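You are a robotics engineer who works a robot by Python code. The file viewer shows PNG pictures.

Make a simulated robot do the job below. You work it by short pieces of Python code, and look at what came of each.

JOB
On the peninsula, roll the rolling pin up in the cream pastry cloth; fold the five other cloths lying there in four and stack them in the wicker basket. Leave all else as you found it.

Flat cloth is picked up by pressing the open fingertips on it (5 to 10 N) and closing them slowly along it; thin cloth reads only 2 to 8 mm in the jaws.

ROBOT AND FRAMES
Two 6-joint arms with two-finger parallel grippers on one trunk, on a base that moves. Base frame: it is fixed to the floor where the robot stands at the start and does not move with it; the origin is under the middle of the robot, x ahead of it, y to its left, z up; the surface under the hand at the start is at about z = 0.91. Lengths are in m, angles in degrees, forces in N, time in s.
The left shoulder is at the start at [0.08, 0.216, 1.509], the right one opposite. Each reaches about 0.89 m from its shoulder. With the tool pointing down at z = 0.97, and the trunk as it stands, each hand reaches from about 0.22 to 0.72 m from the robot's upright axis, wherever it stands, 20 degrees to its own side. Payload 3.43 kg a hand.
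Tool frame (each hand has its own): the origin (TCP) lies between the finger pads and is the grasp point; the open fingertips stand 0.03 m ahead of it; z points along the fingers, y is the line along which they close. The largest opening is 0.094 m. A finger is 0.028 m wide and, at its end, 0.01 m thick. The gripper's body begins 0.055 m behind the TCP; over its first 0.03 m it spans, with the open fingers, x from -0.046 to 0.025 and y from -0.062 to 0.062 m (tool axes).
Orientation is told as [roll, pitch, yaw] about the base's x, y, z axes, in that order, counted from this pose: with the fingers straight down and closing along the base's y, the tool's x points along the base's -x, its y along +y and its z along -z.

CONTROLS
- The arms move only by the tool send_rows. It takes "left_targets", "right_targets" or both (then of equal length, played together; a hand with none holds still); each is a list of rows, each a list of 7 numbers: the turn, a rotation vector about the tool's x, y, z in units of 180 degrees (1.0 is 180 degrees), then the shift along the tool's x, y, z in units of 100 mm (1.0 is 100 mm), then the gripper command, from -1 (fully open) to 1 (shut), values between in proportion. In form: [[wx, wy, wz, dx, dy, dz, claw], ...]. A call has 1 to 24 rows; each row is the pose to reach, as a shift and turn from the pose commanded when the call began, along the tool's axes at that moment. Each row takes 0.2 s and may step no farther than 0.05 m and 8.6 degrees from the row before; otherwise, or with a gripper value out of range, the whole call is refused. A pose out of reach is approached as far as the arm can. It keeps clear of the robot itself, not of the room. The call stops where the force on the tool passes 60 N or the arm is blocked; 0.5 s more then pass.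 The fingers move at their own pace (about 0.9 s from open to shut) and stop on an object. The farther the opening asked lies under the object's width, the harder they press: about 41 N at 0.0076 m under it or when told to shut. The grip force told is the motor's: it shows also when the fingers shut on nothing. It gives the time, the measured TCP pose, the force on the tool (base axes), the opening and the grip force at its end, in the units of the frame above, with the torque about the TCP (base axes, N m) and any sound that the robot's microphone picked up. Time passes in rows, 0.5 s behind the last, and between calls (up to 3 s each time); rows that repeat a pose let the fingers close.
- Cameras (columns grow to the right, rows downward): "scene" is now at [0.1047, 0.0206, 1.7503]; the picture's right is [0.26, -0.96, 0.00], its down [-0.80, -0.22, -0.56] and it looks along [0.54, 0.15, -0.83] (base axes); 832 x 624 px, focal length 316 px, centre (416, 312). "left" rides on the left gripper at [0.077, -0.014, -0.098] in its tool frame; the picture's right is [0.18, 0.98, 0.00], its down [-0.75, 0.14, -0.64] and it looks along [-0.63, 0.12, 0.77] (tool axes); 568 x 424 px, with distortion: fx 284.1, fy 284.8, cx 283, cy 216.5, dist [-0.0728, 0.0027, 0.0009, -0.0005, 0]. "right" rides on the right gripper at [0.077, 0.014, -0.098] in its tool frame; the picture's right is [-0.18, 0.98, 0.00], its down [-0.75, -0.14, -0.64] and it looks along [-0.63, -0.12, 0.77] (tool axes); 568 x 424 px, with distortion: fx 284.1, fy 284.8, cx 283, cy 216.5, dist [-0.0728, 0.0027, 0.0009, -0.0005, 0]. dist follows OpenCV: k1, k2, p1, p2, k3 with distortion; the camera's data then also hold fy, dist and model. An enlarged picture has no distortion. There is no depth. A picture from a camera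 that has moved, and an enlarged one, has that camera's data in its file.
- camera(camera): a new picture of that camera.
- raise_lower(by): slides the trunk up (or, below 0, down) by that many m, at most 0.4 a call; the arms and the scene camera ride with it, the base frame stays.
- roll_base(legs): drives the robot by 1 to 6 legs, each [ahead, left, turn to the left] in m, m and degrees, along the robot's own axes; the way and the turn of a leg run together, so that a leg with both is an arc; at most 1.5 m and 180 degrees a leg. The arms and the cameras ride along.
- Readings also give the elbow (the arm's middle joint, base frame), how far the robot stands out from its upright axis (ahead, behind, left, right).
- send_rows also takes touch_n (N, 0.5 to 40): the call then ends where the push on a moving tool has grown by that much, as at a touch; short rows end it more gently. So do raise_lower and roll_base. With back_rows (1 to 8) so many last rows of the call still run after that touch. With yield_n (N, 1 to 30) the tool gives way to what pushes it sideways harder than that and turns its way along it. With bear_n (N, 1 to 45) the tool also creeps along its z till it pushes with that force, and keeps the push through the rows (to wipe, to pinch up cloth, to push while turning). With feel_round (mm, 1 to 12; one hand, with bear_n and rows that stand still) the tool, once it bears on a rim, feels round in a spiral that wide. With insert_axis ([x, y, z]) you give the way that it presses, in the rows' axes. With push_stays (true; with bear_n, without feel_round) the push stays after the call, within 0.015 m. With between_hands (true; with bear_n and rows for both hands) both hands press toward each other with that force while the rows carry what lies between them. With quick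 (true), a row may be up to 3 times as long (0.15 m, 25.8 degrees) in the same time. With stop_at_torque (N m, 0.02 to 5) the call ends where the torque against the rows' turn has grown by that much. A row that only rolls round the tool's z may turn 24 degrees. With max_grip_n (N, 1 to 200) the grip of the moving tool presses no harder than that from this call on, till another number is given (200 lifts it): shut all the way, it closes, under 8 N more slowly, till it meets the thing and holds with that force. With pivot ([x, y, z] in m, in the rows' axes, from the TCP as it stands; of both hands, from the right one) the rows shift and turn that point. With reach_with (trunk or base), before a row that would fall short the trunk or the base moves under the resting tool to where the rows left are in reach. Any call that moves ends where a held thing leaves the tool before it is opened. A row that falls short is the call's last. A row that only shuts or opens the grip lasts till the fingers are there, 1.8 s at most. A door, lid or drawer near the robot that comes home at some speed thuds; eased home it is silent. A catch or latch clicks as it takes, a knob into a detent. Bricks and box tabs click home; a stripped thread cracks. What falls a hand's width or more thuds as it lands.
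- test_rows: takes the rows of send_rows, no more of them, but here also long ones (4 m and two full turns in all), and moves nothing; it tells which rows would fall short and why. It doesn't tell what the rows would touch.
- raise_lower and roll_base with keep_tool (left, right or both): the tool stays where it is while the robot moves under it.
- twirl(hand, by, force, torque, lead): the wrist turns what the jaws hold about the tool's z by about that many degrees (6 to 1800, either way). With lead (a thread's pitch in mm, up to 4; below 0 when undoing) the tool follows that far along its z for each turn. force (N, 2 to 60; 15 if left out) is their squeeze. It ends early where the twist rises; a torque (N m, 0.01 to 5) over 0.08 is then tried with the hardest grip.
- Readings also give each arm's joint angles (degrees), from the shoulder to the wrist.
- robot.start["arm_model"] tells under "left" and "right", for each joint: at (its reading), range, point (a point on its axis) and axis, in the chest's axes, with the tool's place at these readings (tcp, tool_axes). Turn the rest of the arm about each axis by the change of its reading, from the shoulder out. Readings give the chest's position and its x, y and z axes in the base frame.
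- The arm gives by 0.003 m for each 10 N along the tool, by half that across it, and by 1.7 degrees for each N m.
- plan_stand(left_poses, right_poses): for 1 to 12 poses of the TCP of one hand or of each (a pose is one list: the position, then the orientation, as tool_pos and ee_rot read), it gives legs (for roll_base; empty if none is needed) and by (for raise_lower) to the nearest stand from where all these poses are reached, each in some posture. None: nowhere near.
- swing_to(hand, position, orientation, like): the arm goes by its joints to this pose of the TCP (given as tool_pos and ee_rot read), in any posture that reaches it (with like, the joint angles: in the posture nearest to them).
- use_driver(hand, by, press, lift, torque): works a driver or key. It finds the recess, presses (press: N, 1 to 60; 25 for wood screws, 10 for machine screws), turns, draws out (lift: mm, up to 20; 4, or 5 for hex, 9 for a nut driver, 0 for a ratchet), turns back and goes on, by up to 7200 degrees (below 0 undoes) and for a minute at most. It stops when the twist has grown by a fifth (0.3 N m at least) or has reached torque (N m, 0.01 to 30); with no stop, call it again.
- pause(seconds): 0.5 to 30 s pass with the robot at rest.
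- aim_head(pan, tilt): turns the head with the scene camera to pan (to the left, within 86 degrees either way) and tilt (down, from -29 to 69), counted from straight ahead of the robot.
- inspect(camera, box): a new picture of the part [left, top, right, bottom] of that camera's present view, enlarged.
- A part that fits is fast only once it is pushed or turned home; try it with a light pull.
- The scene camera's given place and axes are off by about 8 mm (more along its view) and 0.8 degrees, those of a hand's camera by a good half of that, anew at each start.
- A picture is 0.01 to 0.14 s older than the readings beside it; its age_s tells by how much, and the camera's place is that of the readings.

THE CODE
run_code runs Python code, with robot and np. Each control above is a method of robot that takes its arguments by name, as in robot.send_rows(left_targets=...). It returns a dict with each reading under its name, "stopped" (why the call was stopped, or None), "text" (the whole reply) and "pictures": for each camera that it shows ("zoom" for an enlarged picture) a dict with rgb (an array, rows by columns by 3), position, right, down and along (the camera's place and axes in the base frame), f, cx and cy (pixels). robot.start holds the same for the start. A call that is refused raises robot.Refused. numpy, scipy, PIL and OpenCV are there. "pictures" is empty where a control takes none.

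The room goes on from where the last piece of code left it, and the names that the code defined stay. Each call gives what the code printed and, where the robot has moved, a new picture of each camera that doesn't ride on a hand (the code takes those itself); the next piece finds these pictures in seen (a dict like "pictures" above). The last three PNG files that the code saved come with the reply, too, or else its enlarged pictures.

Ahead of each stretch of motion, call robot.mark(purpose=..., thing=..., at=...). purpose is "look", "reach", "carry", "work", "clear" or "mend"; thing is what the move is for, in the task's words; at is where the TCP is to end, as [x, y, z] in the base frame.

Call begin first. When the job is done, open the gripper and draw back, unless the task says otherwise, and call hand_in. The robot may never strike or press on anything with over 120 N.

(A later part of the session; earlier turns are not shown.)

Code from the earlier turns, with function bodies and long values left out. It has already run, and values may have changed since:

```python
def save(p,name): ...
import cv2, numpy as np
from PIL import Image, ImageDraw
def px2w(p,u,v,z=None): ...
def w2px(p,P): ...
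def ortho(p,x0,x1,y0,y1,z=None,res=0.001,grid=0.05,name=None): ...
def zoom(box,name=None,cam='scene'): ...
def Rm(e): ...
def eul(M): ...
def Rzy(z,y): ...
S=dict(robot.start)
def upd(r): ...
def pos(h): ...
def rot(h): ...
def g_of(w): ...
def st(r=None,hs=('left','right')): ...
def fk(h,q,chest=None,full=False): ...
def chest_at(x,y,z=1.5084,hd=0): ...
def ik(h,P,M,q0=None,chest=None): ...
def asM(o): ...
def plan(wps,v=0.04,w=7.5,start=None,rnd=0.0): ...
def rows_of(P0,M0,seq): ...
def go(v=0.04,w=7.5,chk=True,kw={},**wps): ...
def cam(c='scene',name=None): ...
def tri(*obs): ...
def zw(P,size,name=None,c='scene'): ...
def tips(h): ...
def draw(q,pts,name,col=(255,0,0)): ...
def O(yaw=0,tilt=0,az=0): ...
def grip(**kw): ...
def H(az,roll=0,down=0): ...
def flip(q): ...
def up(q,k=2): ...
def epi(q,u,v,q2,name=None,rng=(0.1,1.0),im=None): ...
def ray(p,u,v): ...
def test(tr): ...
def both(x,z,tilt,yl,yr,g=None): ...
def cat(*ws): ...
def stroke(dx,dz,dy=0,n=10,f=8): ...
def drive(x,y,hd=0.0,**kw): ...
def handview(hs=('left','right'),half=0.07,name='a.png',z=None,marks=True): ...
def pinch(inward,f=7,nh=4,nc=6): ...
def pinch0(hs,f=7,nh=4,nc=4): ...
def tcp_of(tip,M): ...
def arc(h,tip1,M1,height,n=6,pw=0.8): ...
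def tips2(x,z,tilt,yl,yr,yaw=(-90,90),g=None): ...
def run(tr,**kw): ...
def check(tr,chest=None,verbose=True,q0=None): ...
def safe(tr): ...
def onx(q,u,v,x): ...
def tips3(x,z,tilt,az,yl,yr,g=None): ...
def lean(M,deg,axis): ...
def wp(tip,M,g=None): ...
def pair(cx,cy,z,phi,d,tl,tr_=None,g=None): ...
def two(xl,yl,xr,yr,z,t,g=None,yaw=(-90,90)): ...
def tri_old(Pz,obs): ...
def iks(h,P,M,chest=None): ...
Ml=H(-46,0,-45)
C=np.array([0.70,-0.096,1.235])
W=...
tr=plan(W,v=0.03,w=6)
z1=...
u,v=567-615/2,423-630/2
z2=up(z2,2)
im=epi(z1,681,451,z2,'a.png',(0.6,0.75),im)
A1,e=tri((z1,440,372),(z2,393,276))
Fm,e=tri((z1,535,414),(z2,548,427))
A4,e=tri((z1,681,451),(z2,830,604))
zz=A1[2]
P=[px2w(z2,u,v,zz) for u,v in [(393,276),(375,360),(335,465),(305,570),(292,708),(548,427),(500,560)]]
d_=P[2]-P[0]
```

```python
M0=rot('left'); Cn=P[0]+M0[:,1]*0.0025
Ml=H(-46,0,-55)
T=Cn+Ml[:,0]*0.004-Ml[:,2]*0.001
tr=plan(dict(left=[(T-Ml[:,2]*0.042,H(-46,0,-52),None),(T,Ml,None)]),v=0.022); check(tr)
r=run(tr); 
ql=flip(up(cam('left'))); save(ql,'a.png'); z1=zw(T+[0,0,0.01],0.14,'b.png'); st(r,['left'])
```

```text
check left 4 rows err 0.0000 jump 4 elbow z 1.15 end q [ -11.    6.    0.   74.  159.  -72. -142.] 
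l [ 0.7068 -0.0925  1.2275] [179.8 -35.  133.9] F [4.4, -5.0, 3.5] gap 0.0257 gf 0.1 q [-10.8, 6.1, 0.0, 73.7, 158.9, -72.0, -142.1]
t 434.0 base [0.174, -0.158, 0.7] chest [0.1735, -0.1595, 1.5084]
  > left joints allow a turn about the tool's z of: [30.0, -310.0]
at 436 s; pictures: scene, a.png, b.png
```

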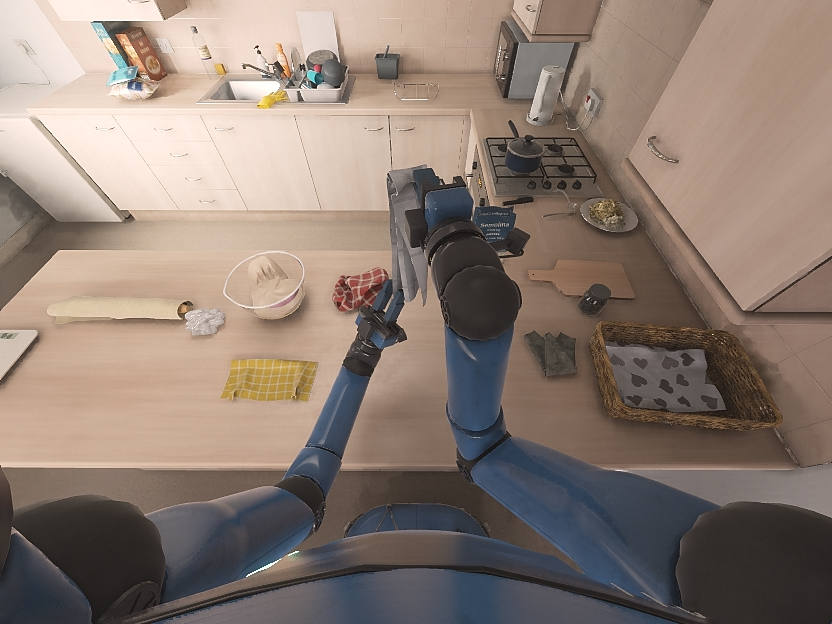

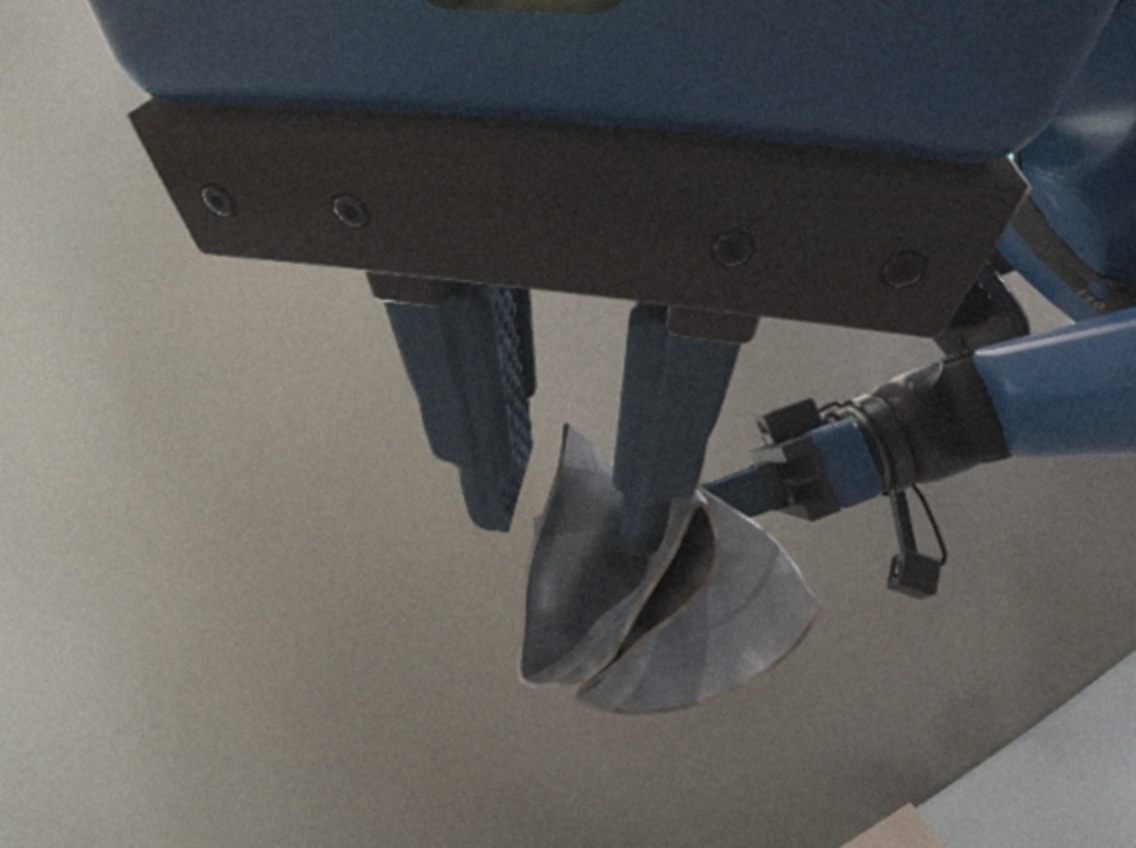

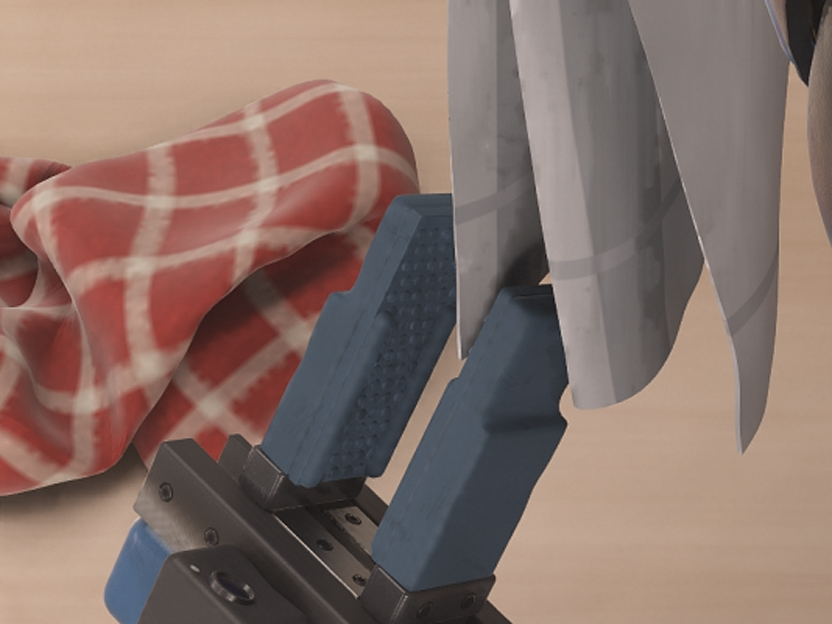

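```python
r=grip(left=1.0); st(r,['left'])
robot.mark(purpose='work',thing='striped towel',at=[0.68,-0.12,1.53])
W=dict(left=[([0.70,-0.04,1.28],H(-52,25,-25),None),([0.69,-0.04,1.39],H(-55,60,-5),None),([0.685,-0.06,1.46],H(-55,80,0),None),([0.68,-0.09,1.51],H(-55,90,0),None),([0.68,-0.12,1.53],H(-55,90,0),None)],
       right=[([0.68,-0.21,1.44],H(30,90,5),None),([0.68,-0.26,1.34],H(45,75,15),None),([0.675,-0.255,1.30],H(52,55,20),g_of(0.035)),([0.63,-0.32,1.26],H(58,28,16),g_of(0.04)),([0.575,-0.345,1.225],H(62,0,10),g_of(0.04))])
tr=plan(W,v=0.04,w=8); check(tr)
if S['left_grip_force']>20 and safe(tr):
    r=run(tr); st(r)
    z1=zw([0.69,-0.14,1.3],0.45,'a.png'); qr=flip(up(cam('right'))); save(qr,'b.png')
```

```text
l [ 0.7072 -0.0924  1.228 ] [179.9 -35.1 133.9] F [4.7, -4.5, 2.8] gap 0.002 gf 40.8 q [-10.8, 6.1, 0.0, 73.9, 158.9, -71.8, -142.1]
t 437.0 base [0.174, -0.1579, 0.7] chest [0.1735, -0.1593, 1.5084]
  > left_mean force: [4.69, -4.56, 2.79]
  > right_mean force: [-2.51, -5.59, -2.34]
  > left joints allow a turn about the tool's z of: [30.0, -310.0]
check left 23 rows err 0.0000 jump 15 elbow z 1.14 end q [ -3.  32.   0. 138.  54. -84.  83.] 
check right 23 rows err 0.0099 jump 7 elbow z 1.14 end q [  35.  -10.    0.  128.   84. -100.  -63.] (4, array([-16.,  16.,   0., 147.,  11., -77., -93.]))
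check right 23 rows err 0.0099 jump 7 elbow z 1.14 end q [  35.  -10.    0.  128.   84. -100.  -63.] (4, array([-16.,  16.,   0., 147.,  11., -77., -93.]))
at 437 s; pictures: scene
```

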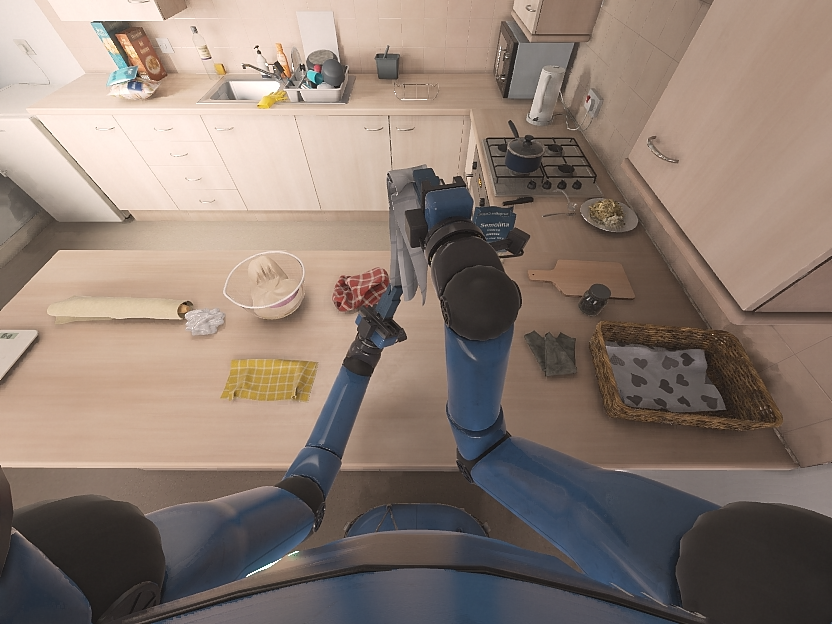

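```python
W['right'][0]=([0.705,-0.215,1.44],H(30,90,5),None); W['right'][1]=([0.695,-0.26,1.34],H(45,75,15),None)
tr=plan(W,v=0.04,w=8); check(tr)
if safe(tr):
    r=run(tr); st(r)
    z1=zw([0.69,-0.14,1.3],0.45,'a.png'); qr=flip(up(cam('right'))); save(qr,'b.png')
```

```text
check left 23 rows err 0.0000 jump 15 elbow z 1.14 end q [ -3.  32.   0. 138.  54. -84.  83.] 
check right 23 rows err 0.0000 jump 7 elbow z 1.14 end q [  35.  -10.    0.  128.   84. -100.  -63.] 
l [ 0.6782 -0.1202  1.5304] [-90.   -0.3  35. ] F [6.2, -1.3, 0.6] gap 0.002 gf 41.2 q [-2.8, 32.4, 0.0, 138.6, 53.6, -84.7, 82.5]
r [ 0.5746 -0.345   1.2251] [  1.  -80.3  60.9] F [-0.9, -2.5, -1.6] gap 0.0401 gf 0.0 q [34.9, -10.7, 0.0, 128.3, 83.9, -99.5, -63.2]
t 442.6 base [0.174, -0.158, 0.7] chest [0.1731, -0.1598, 1.5084]
  > left joints allow a turn about the tool's z of: [250.0, -90.0]
  > right joints allow a turn about the tool's z of: [230.0, -100.0]
at 445 s; pictures: scene, a.png, b.png
```

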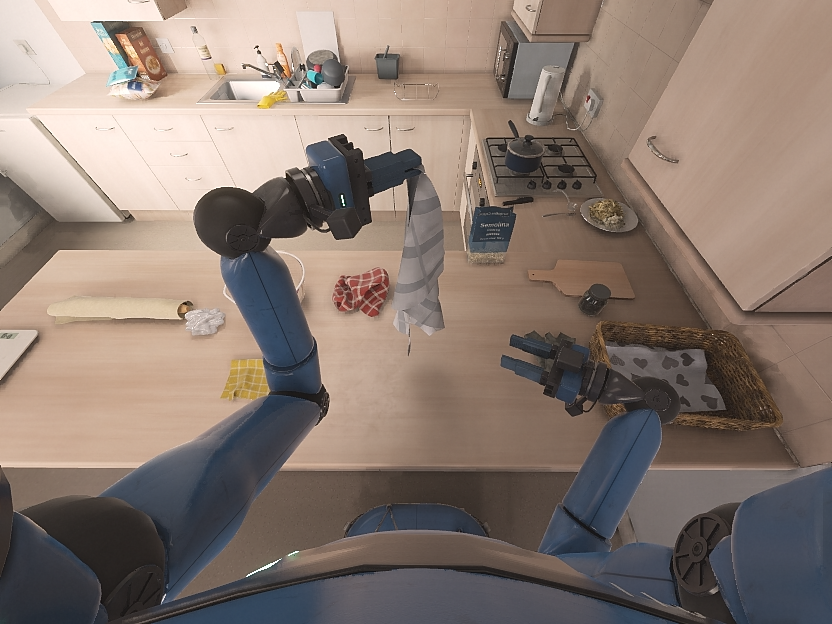

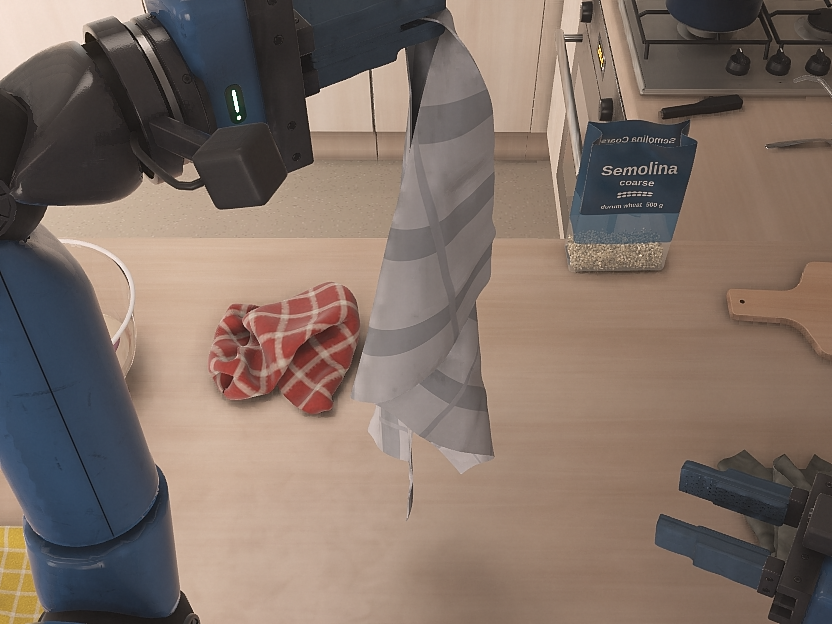

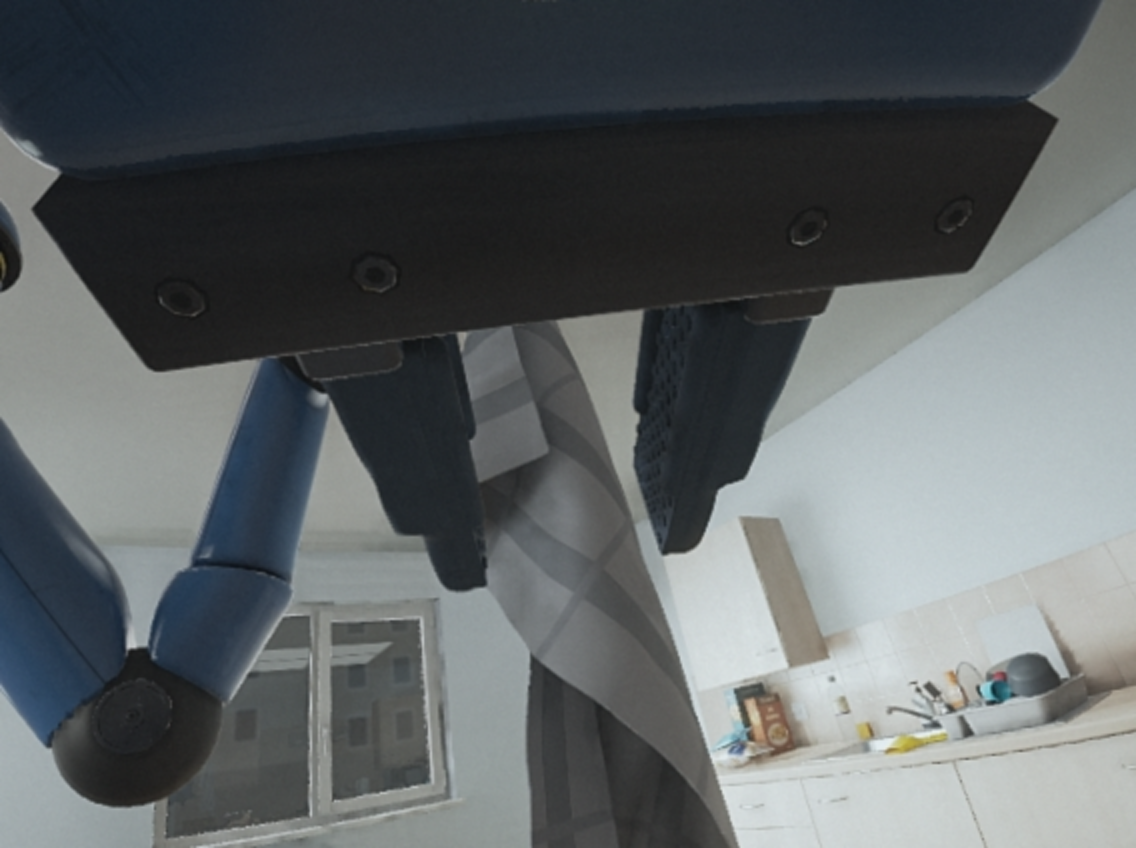

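```python
z1=zoom([365,270,465,345],'a.png')
u,v=567-540/2,423-470/2
z2=up(flip(zoom([u-110,v-82,u+110,v+83],None,'right')),2)
im=epi(z1,*( (np.array([393,306])-[365,270])*8.32),z2,'b.png',(0.55,0.75))
z3=zoom([350,140,500,252],'c.png')
```

```text
at 449 s; pictures: a.png, b.png, c.png
```

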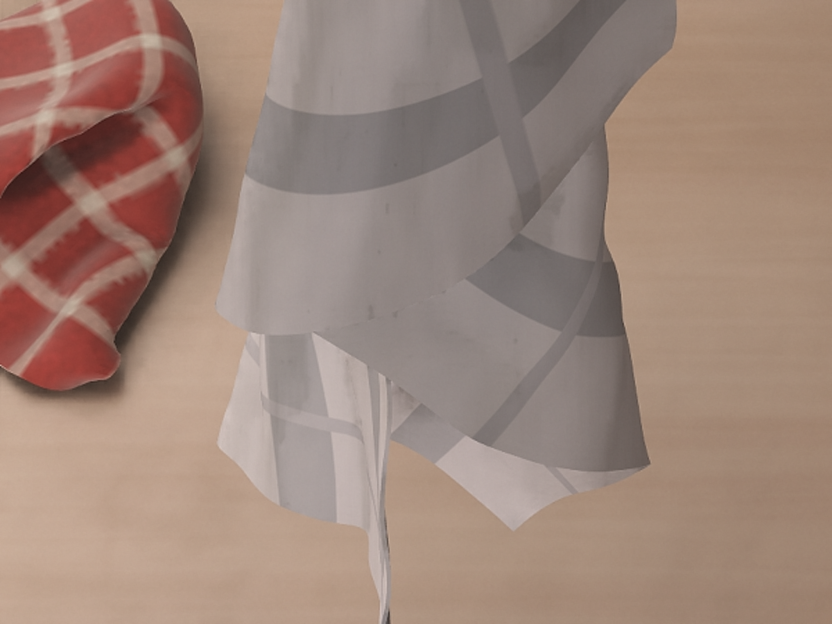

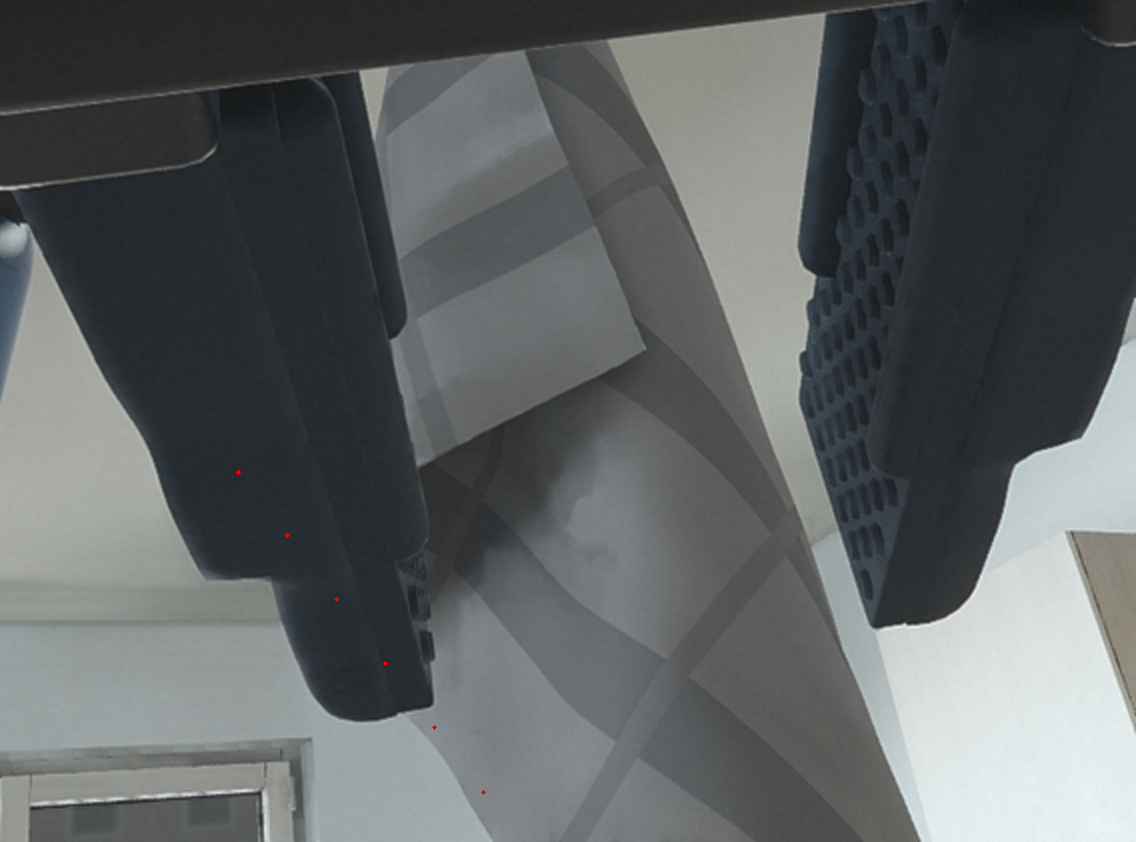

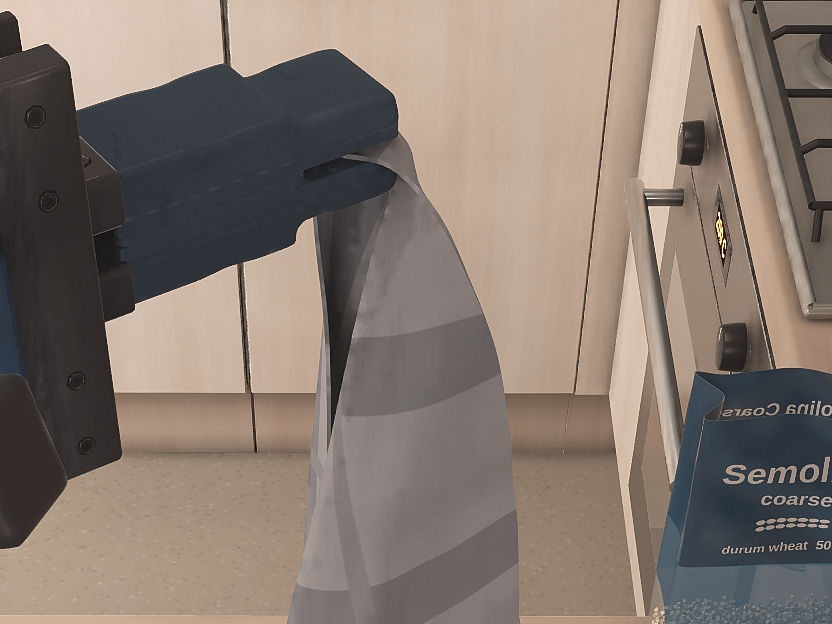

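```python
z1=zoom([395,240,465,292],'a.png')
print(z1['rgb'].shape)
im=epi(z2,645,349,z1,None,(0.25,0.45)); im=epi(z2,595,222,z1,None,(0.25,0.45),im);  im=epi(z2,445,454,z1,'b.png',(0.25,0.45),im)
```

```text
(624, 832, 3)
at 449 s; pictures: a.png, b.png
```

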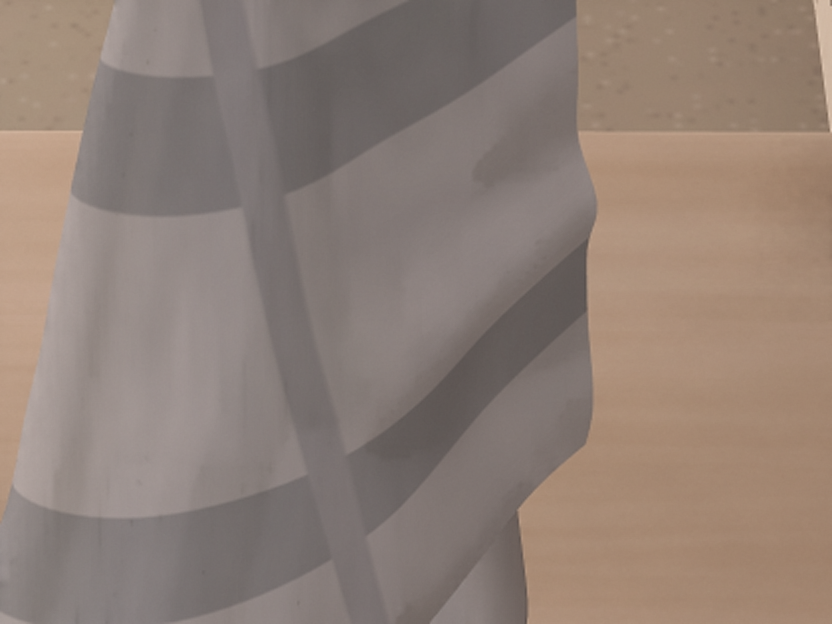

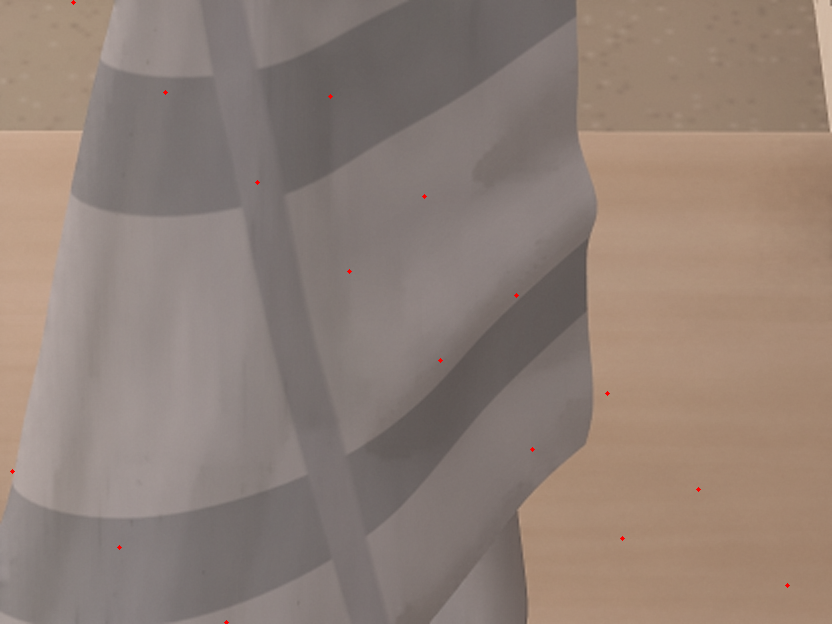

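```python
B,e=tri((z1,585,445),(z2,645,349)); print(B,e)
B2,e=tri((z1,586,312),(z2,595,222)); print(B2,e)
B3,e=tri((z1,588,240),(z2,568,165)); print(B3,e)
B4,e=tri((z1,335,560),(z2,412,322)); print('stripe x thin line',B4,e)
B5,e=tri((z1,400,650),(z2,445,454)); print('thin line at edge',B5,e)
for X in (B4,B5):
    d_=X-B; print(np.degrees(np.arctan2(d_[1],d_[0])), d_)
print(np.linalg.norm(B-pos('left')))
```

```text
[ 0.6822 -0.2     1.312 ] [0.0031, 0.0031]
[ 0.6769 -0.1975  1.3474] [0.0029, 0.0029]
[ 0.6737 -0.196   1.3651] [0.0033, 0.0033]
stripe x thin line [ 0.6413 -0.1622  1.3337] [0.0008, 0.0008]
thin line at edge [ 0.6466 -0.1698  1.2998] [0.006, 0.006]
137.33278121440662 [-0.0409  0.0377  0.0217]
139.7607287955251 [-0.0356  0.0301 -0.0122]
0.23250639911026702
at 449 s; pictures: none, as the robot has not moved
```

```python
robot.mark(purpose='reach',thing='striped towel corner',at=[0.612,-0.164,1.312])
C=np.array([0.612,-0.164,1.312]); Mr=H(96,0,12)
W=dict(left=[([0.67,-0.11,1.53],H(-77,90,0),None),([0.66,-0.10,1.53],H(-95,90,0),None),([0.66,-0.10,1.53],H(-95,90,0),None)],
       right=[([0.595,-0.33,1.27],H(76,0,11),None),([0.615,-0.30,1.315],H(90,0,12),g_of(0.032)),(C-Mr[:,2]*0.09,Mr,g_of(0.03))])
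tr=plan(W,v=0.03,w=6); check(tr)
if safe(tr):
    r=run(tr); st(r)
    z1=zw(C+[0,0,0.02],0.2,'a.png'); qr=flip(up(cam('right'))); save(qr,'b.png')
```

```text
check left 9 rows err 0.0000 jump 8 elbow z 1.23 end q [  5.  41.   0. 114. 100. -95.  65.] 
check right 9 rows err 0.0000 jump 4 elbow z 1.14 end q [  12.   17.    0.  118.   94. -111.  -46.] 
l [ 0.6611 -0.0987  1.5292] [-90.1   0.   -4.9] F [4.3, -1.6, 0.2] gap 0.002 gf 41.3 q [5.3, 40.5, 0.0, 114.4, 100.3, -94.6, 65.3]
r [ 0.6213 -0.2512  1.3296] [  0.2 -77.6  95.5] F [-1.1, -1.2, -1.9] gap 0.0311 gf 0.1 q [12.4, 17.2, 0.0, 118.3, 93.3, -110.8, -45.7]
t 452.2 base [0.174, -0.1579, 0.7] chest [0.1737, -0.1591, 1.5084]
  > left joints allow a turn about the tool's z of: [230.0, -100.0]
  > right joints allow a turn about the tool's z of: [210.0, -120.0]
at 454 s; pictures: scene, a.png, b.png
```

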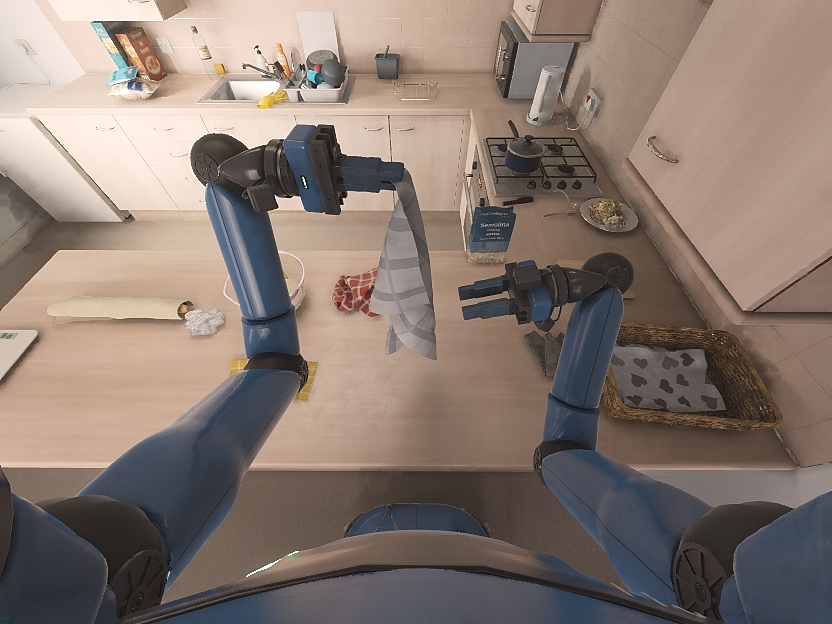

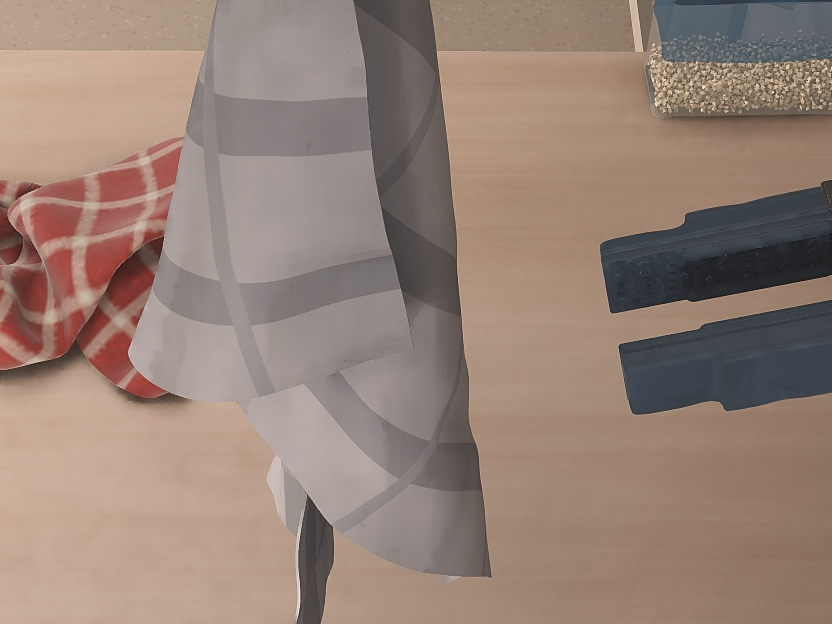

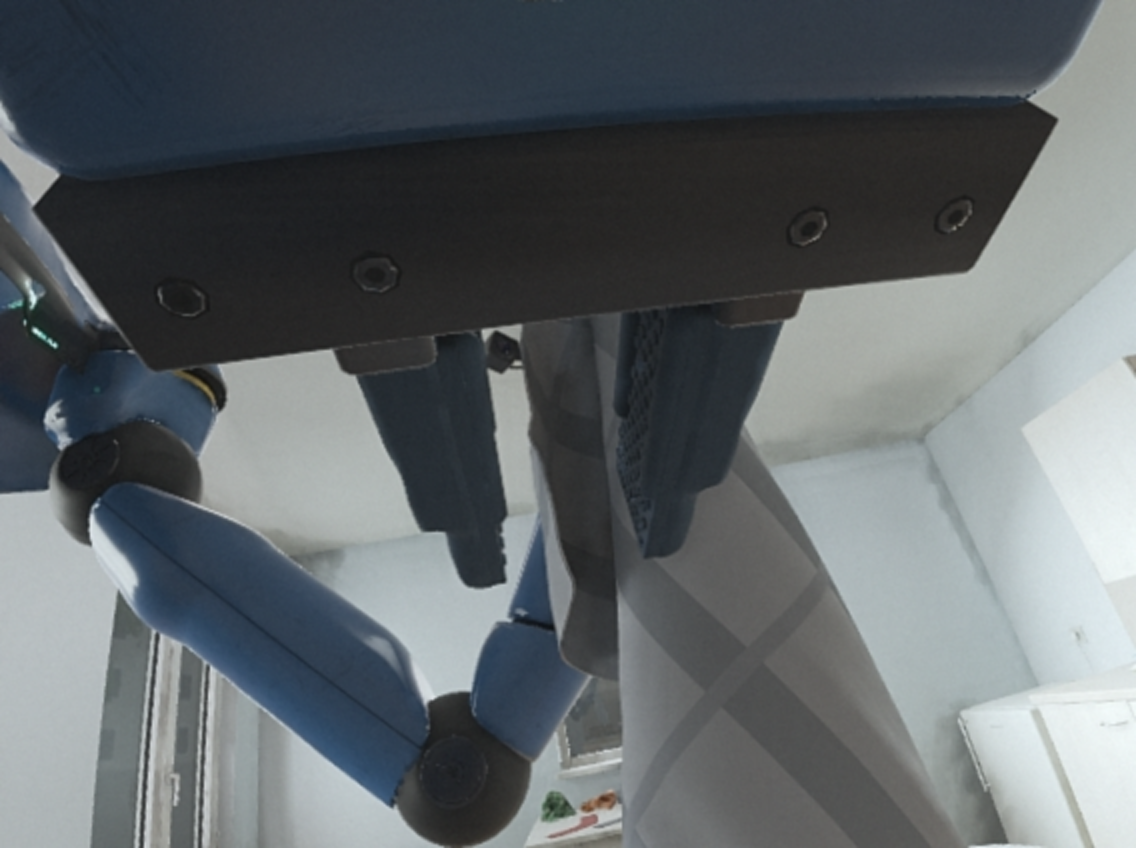

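```python
u,v=567-570/2,423-540/2
z2=up(flip(zoom([u-110,v-82,u+110,v+83],None,'right')),2)
im=epi(z1,412,347,z2,None,(0.5,0.65)); im=epi(z1,401,290,z2,None,(0.5,0.65),im); im=epi(z1,272,394,z2,'a.png',(0.5,0.65),im)
```

```text
at 455 s; pictures: a.png
```

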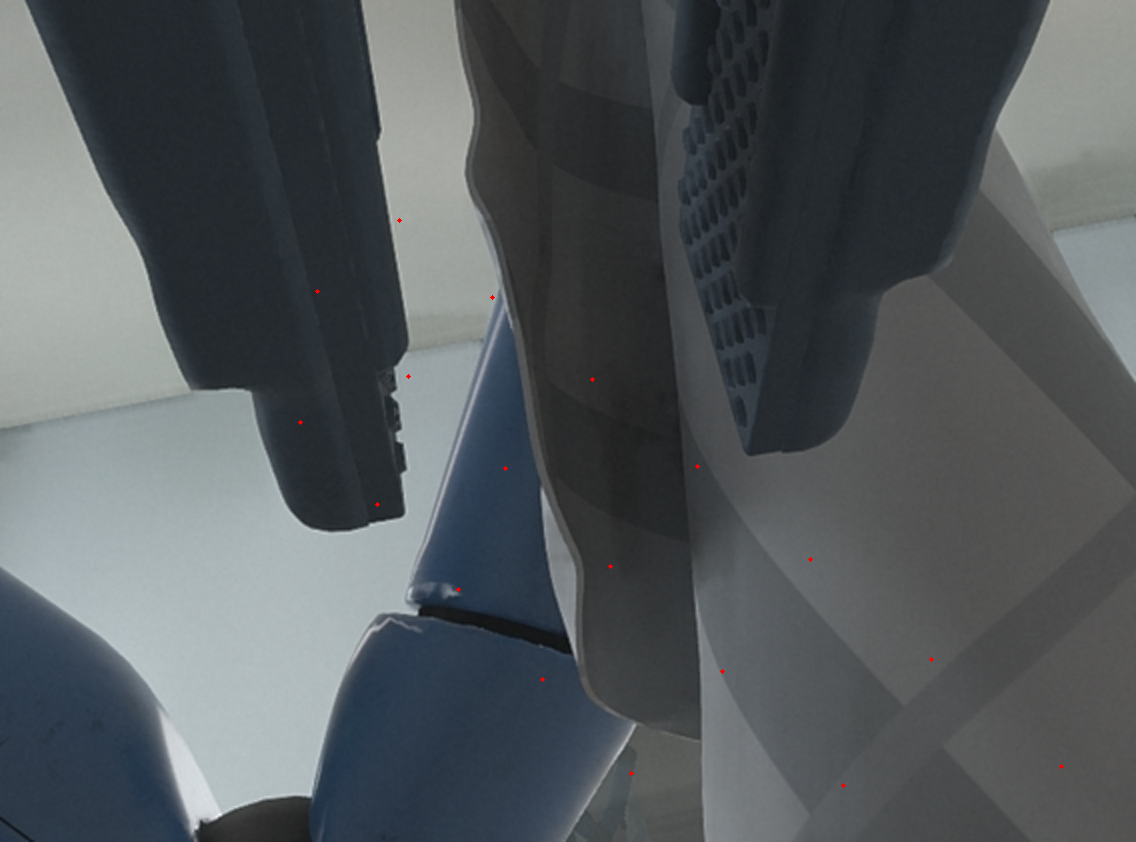

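```python
B,e=tri((z1,412,347),(z2,541,483)); print(B,e,rot('right').T@(B-pos('right')))
B2,e=tri((z1,401,290),(z2,510,325)); print(B2,e,rot('right').T@(B2-pos('right')))
B5,e=tri((z1,272,394),(z2,582,680)); print(B5,e,rot('right').T@(B5-pos('right')))
Mr=H(96,0,14)
T=B-Mr[:,0]*0.012+Mr[:,2]*0.0
print(T)
if np.linalg.norm(T-C)<0.03:
    r=go(right=[(T-Mr[:,2]*0.045,Mr,None),(T,Mr,None)],v=0.025); st(r,['right'])
    z1=zw(T+[0,0,0.0],0.14,'a.png'); qr=flip(up(cam('right'))); save(qr,'b.png')
```

```text
[ 0.6111 -0.1618  1.3177] [0.0009, 0.0009] [-0.0077  0.0012  0.0904]
[ 0.6118 -0.1576  1.344 ] [0.0008, 0.0008] [-0.0342  0.0002  0.0888]
[ 0.6095 -0.1146  1.2943] [0.0022, 0.0022] [ 0.005  -0.0018  0.1415]
[ 0.6108 -0.1589  1.3294]
r [ 0.6106 -0.1583  1.3296] [ -0.5 -76.2  96.8] F [-1.1, -2.6, -2.3] gap 0.0311 gf 0.1 q [-1.5, 15.7, 0.0, 121.8, 83.3, -102.6, -43.9]
t 456.9 base [0.174, -0.1579, 0.7] chest [0.1733, -0.1584, 1.5084]
  > right joints allow a turn about the tool's z of: [210.0, -120.0]
at 459 s; pictures: scene, a.png, b.png
```

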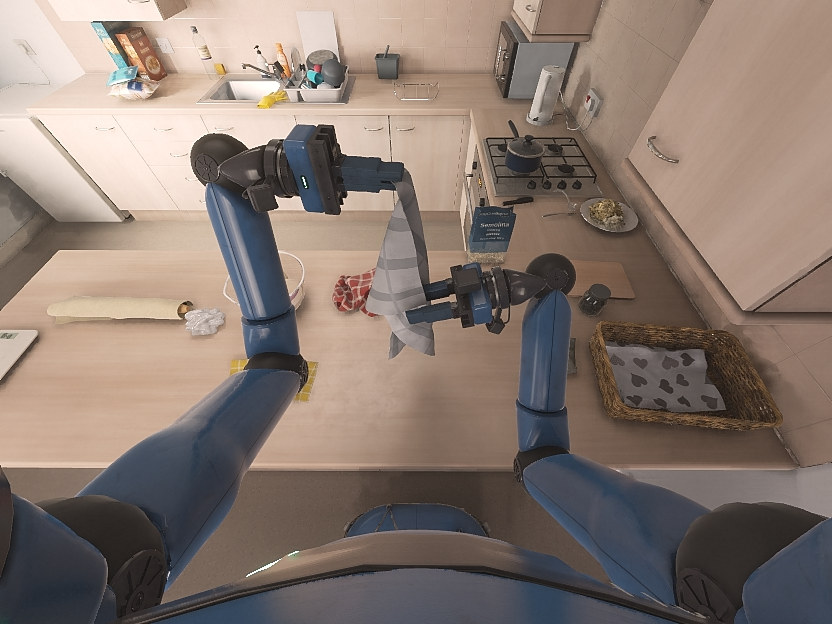

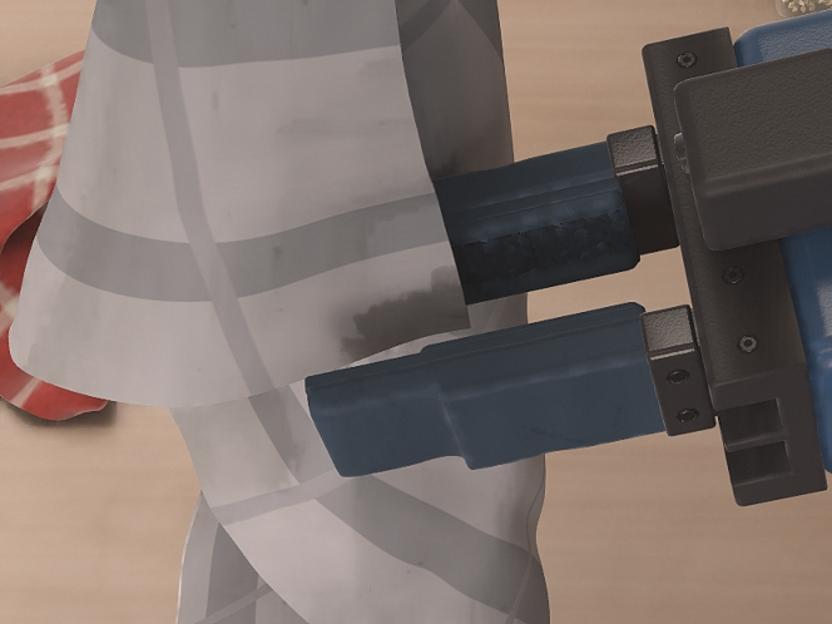

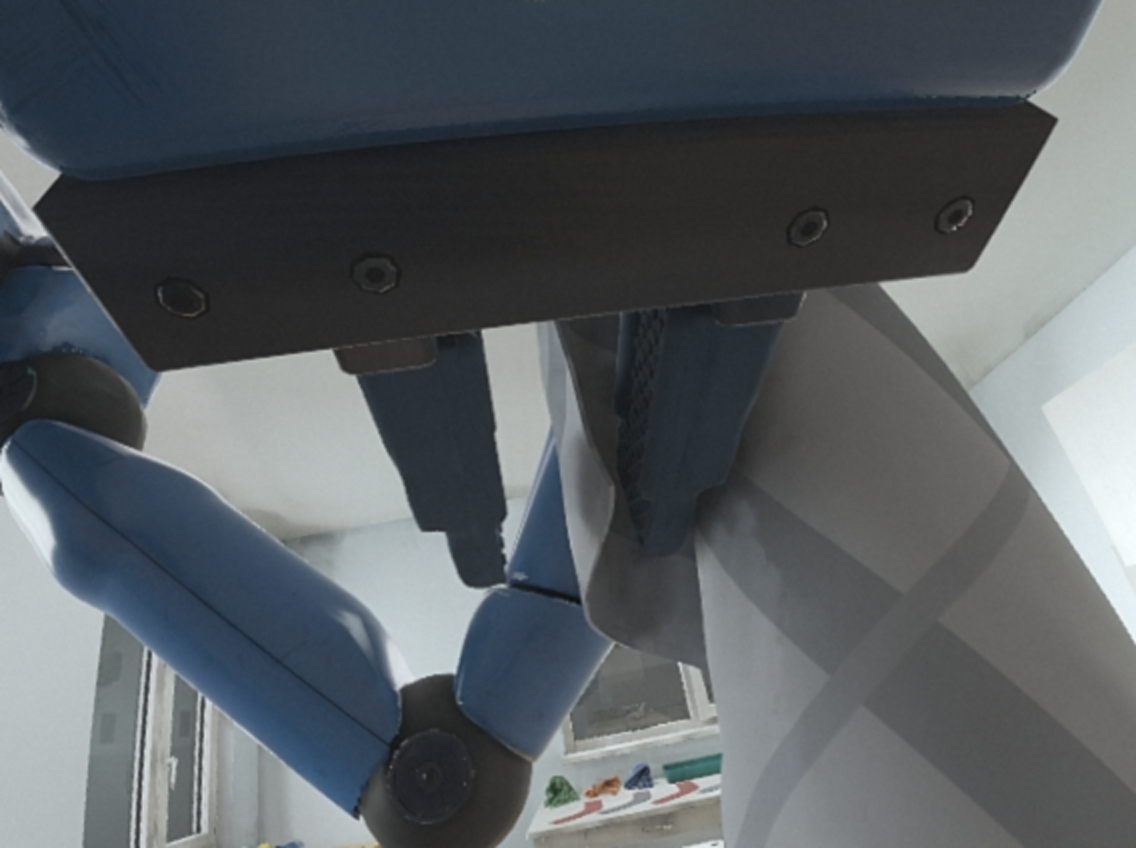

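```python
r=grip(right=1.0); st(r,['right'])
robot.mark(purpose='work',thing='striped towel',at=[0.73,-0.25,1.45])
W=dict(left=[([0.68,-0.075,1.49],H(-65,90,5),None),([0.705,-0.06,1.46],H(-32,90,10),None),([0.74,-0.047,1.45],H(0,90,10),None)],
       right=[([0.66,-0.21,1.37],H(66,35,12),None),([0.705,-0.24,1.42],H(33,70,12),None),([0.74,-0.253,1.45],H(0,90,10),None)])
tr=plan(W,v=0.04,w=8); check(tr)
if S['right_grip_force']>20 and safe(tr):
    r=run(tr); st(r)
    z1=zw([0.76,-0.15,1.25],0.5,'a.png')
```

```text
r [ 0.6104 -0.1591  1.3298] [ -0.5 -76.3  96.7] F [-0.9, -2.2, -2.1] gap 0.0058 gf 41.6 q [-1.5, 15.6, 0.0, 121.9, 83.3, -102.5, -43.8]
t 460.7 base [0.174, -0.1579, 0.7] chest [0.1736, -0.1593, 1.5084]
  > left_mean force: [4.7, -0.52, -0.04]
  > right_mean force: [-1.35, -1.89, -2.09]
  > right joints allow a turn about the tool's z of: [210.0, -120.0]
check left 17 rows err 0.0000 jump 10 elbow z 1.19 end q [-21.  24.   0. 139. -20. -84.  96.] 
check right 17 rows err 0.0000 jump 10 elbow z 1.16 end q [-22.  24.   0. 140. -23. -85. -84.] 
l [ 0.7395 -0.0488  1.4501] [-79.9   0.2  89.6] F [2.4, -2.4, 1.8] gap 0.002 gf 41.3 q [-21.1, 23.9, 0.0, 139.6, -19.5, -84.4, 95.7]
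r [ 0.7406 -0.2523  1.4501] [-79.8   0.3  90.2] F [-0.8, -4.2, 0.4] gap 0.0059 gf 41.3 q [-22.2, 24.0, 0.0, 139.6, -22.8, -85.1, -83.9]
t 466.7 base [0.174, -0.1579, 0.7] chest [0.1736, -0.1592, 1.5084]
  > left joints allow a turn about the tool's z of: [260.0, -70.0]
  > right joints allow a turn about the tool's z of: [250.0, -80.0]
at 468 s; pictures: scene, a.png
```

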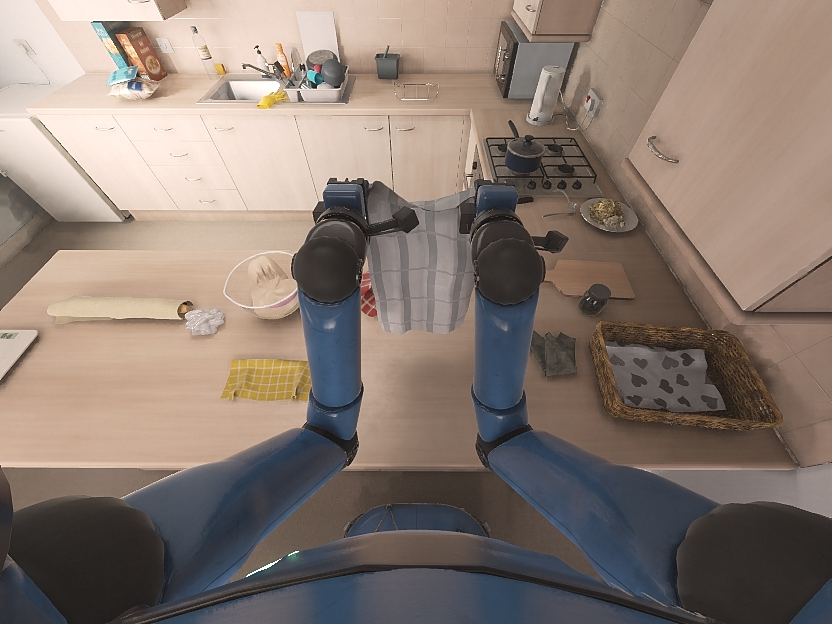

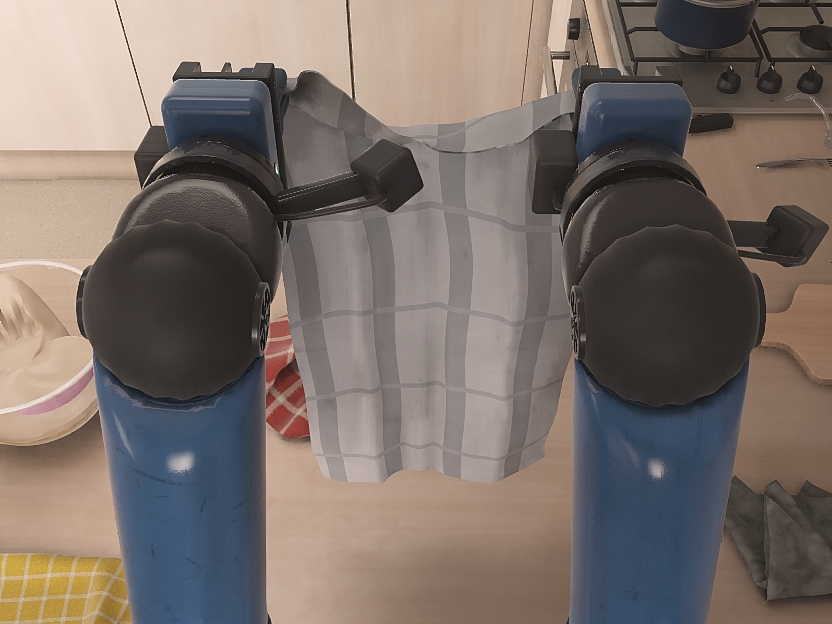

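```python
for u,v in [(302,320),(384,311),(460,308),(536,321),(330,480),(385,483),(440,472),(500,482),(545,455),(300,70),(430,152),(410,128)]:
    print((u,v),onx(z1,u,v,0.775).round(3))
ql=cam('left'); qr=cam('right')
a=np.rot90(up(ql)['rgb'],1); b=np.rot90(up(qr)['rgb'],1)
Image.fromarray(np.hstack([a,b])).save('a.png')
```

```text
(302, 320) [ 0.775 -0.053  1.225]
(384, 311) [ 0.775 -0.122  1.237]
(460, 308) [ 0.775 -0.185  1.242]
(536, 321) [ 0.775 -0.249  1.227]
(330, 480) [ 0.775 -0.057  0.975]
(385, 483) [ 0.775 -0.116  0.971]
(440, 472) [ 0.775 -0.174  0.995]
(500, 482) [ 0.775 -0.239  0.977]
(545, 455) [ 0.775 -0.28   1.03 ]
(300, 70) [ 0.775 -0.076  1.451]
(430, 152) [ 0.775 -0.158  1.392]
(410, 128) [ 0.775 -0.145  1.411]
at 472 s; pictures: a.png
```

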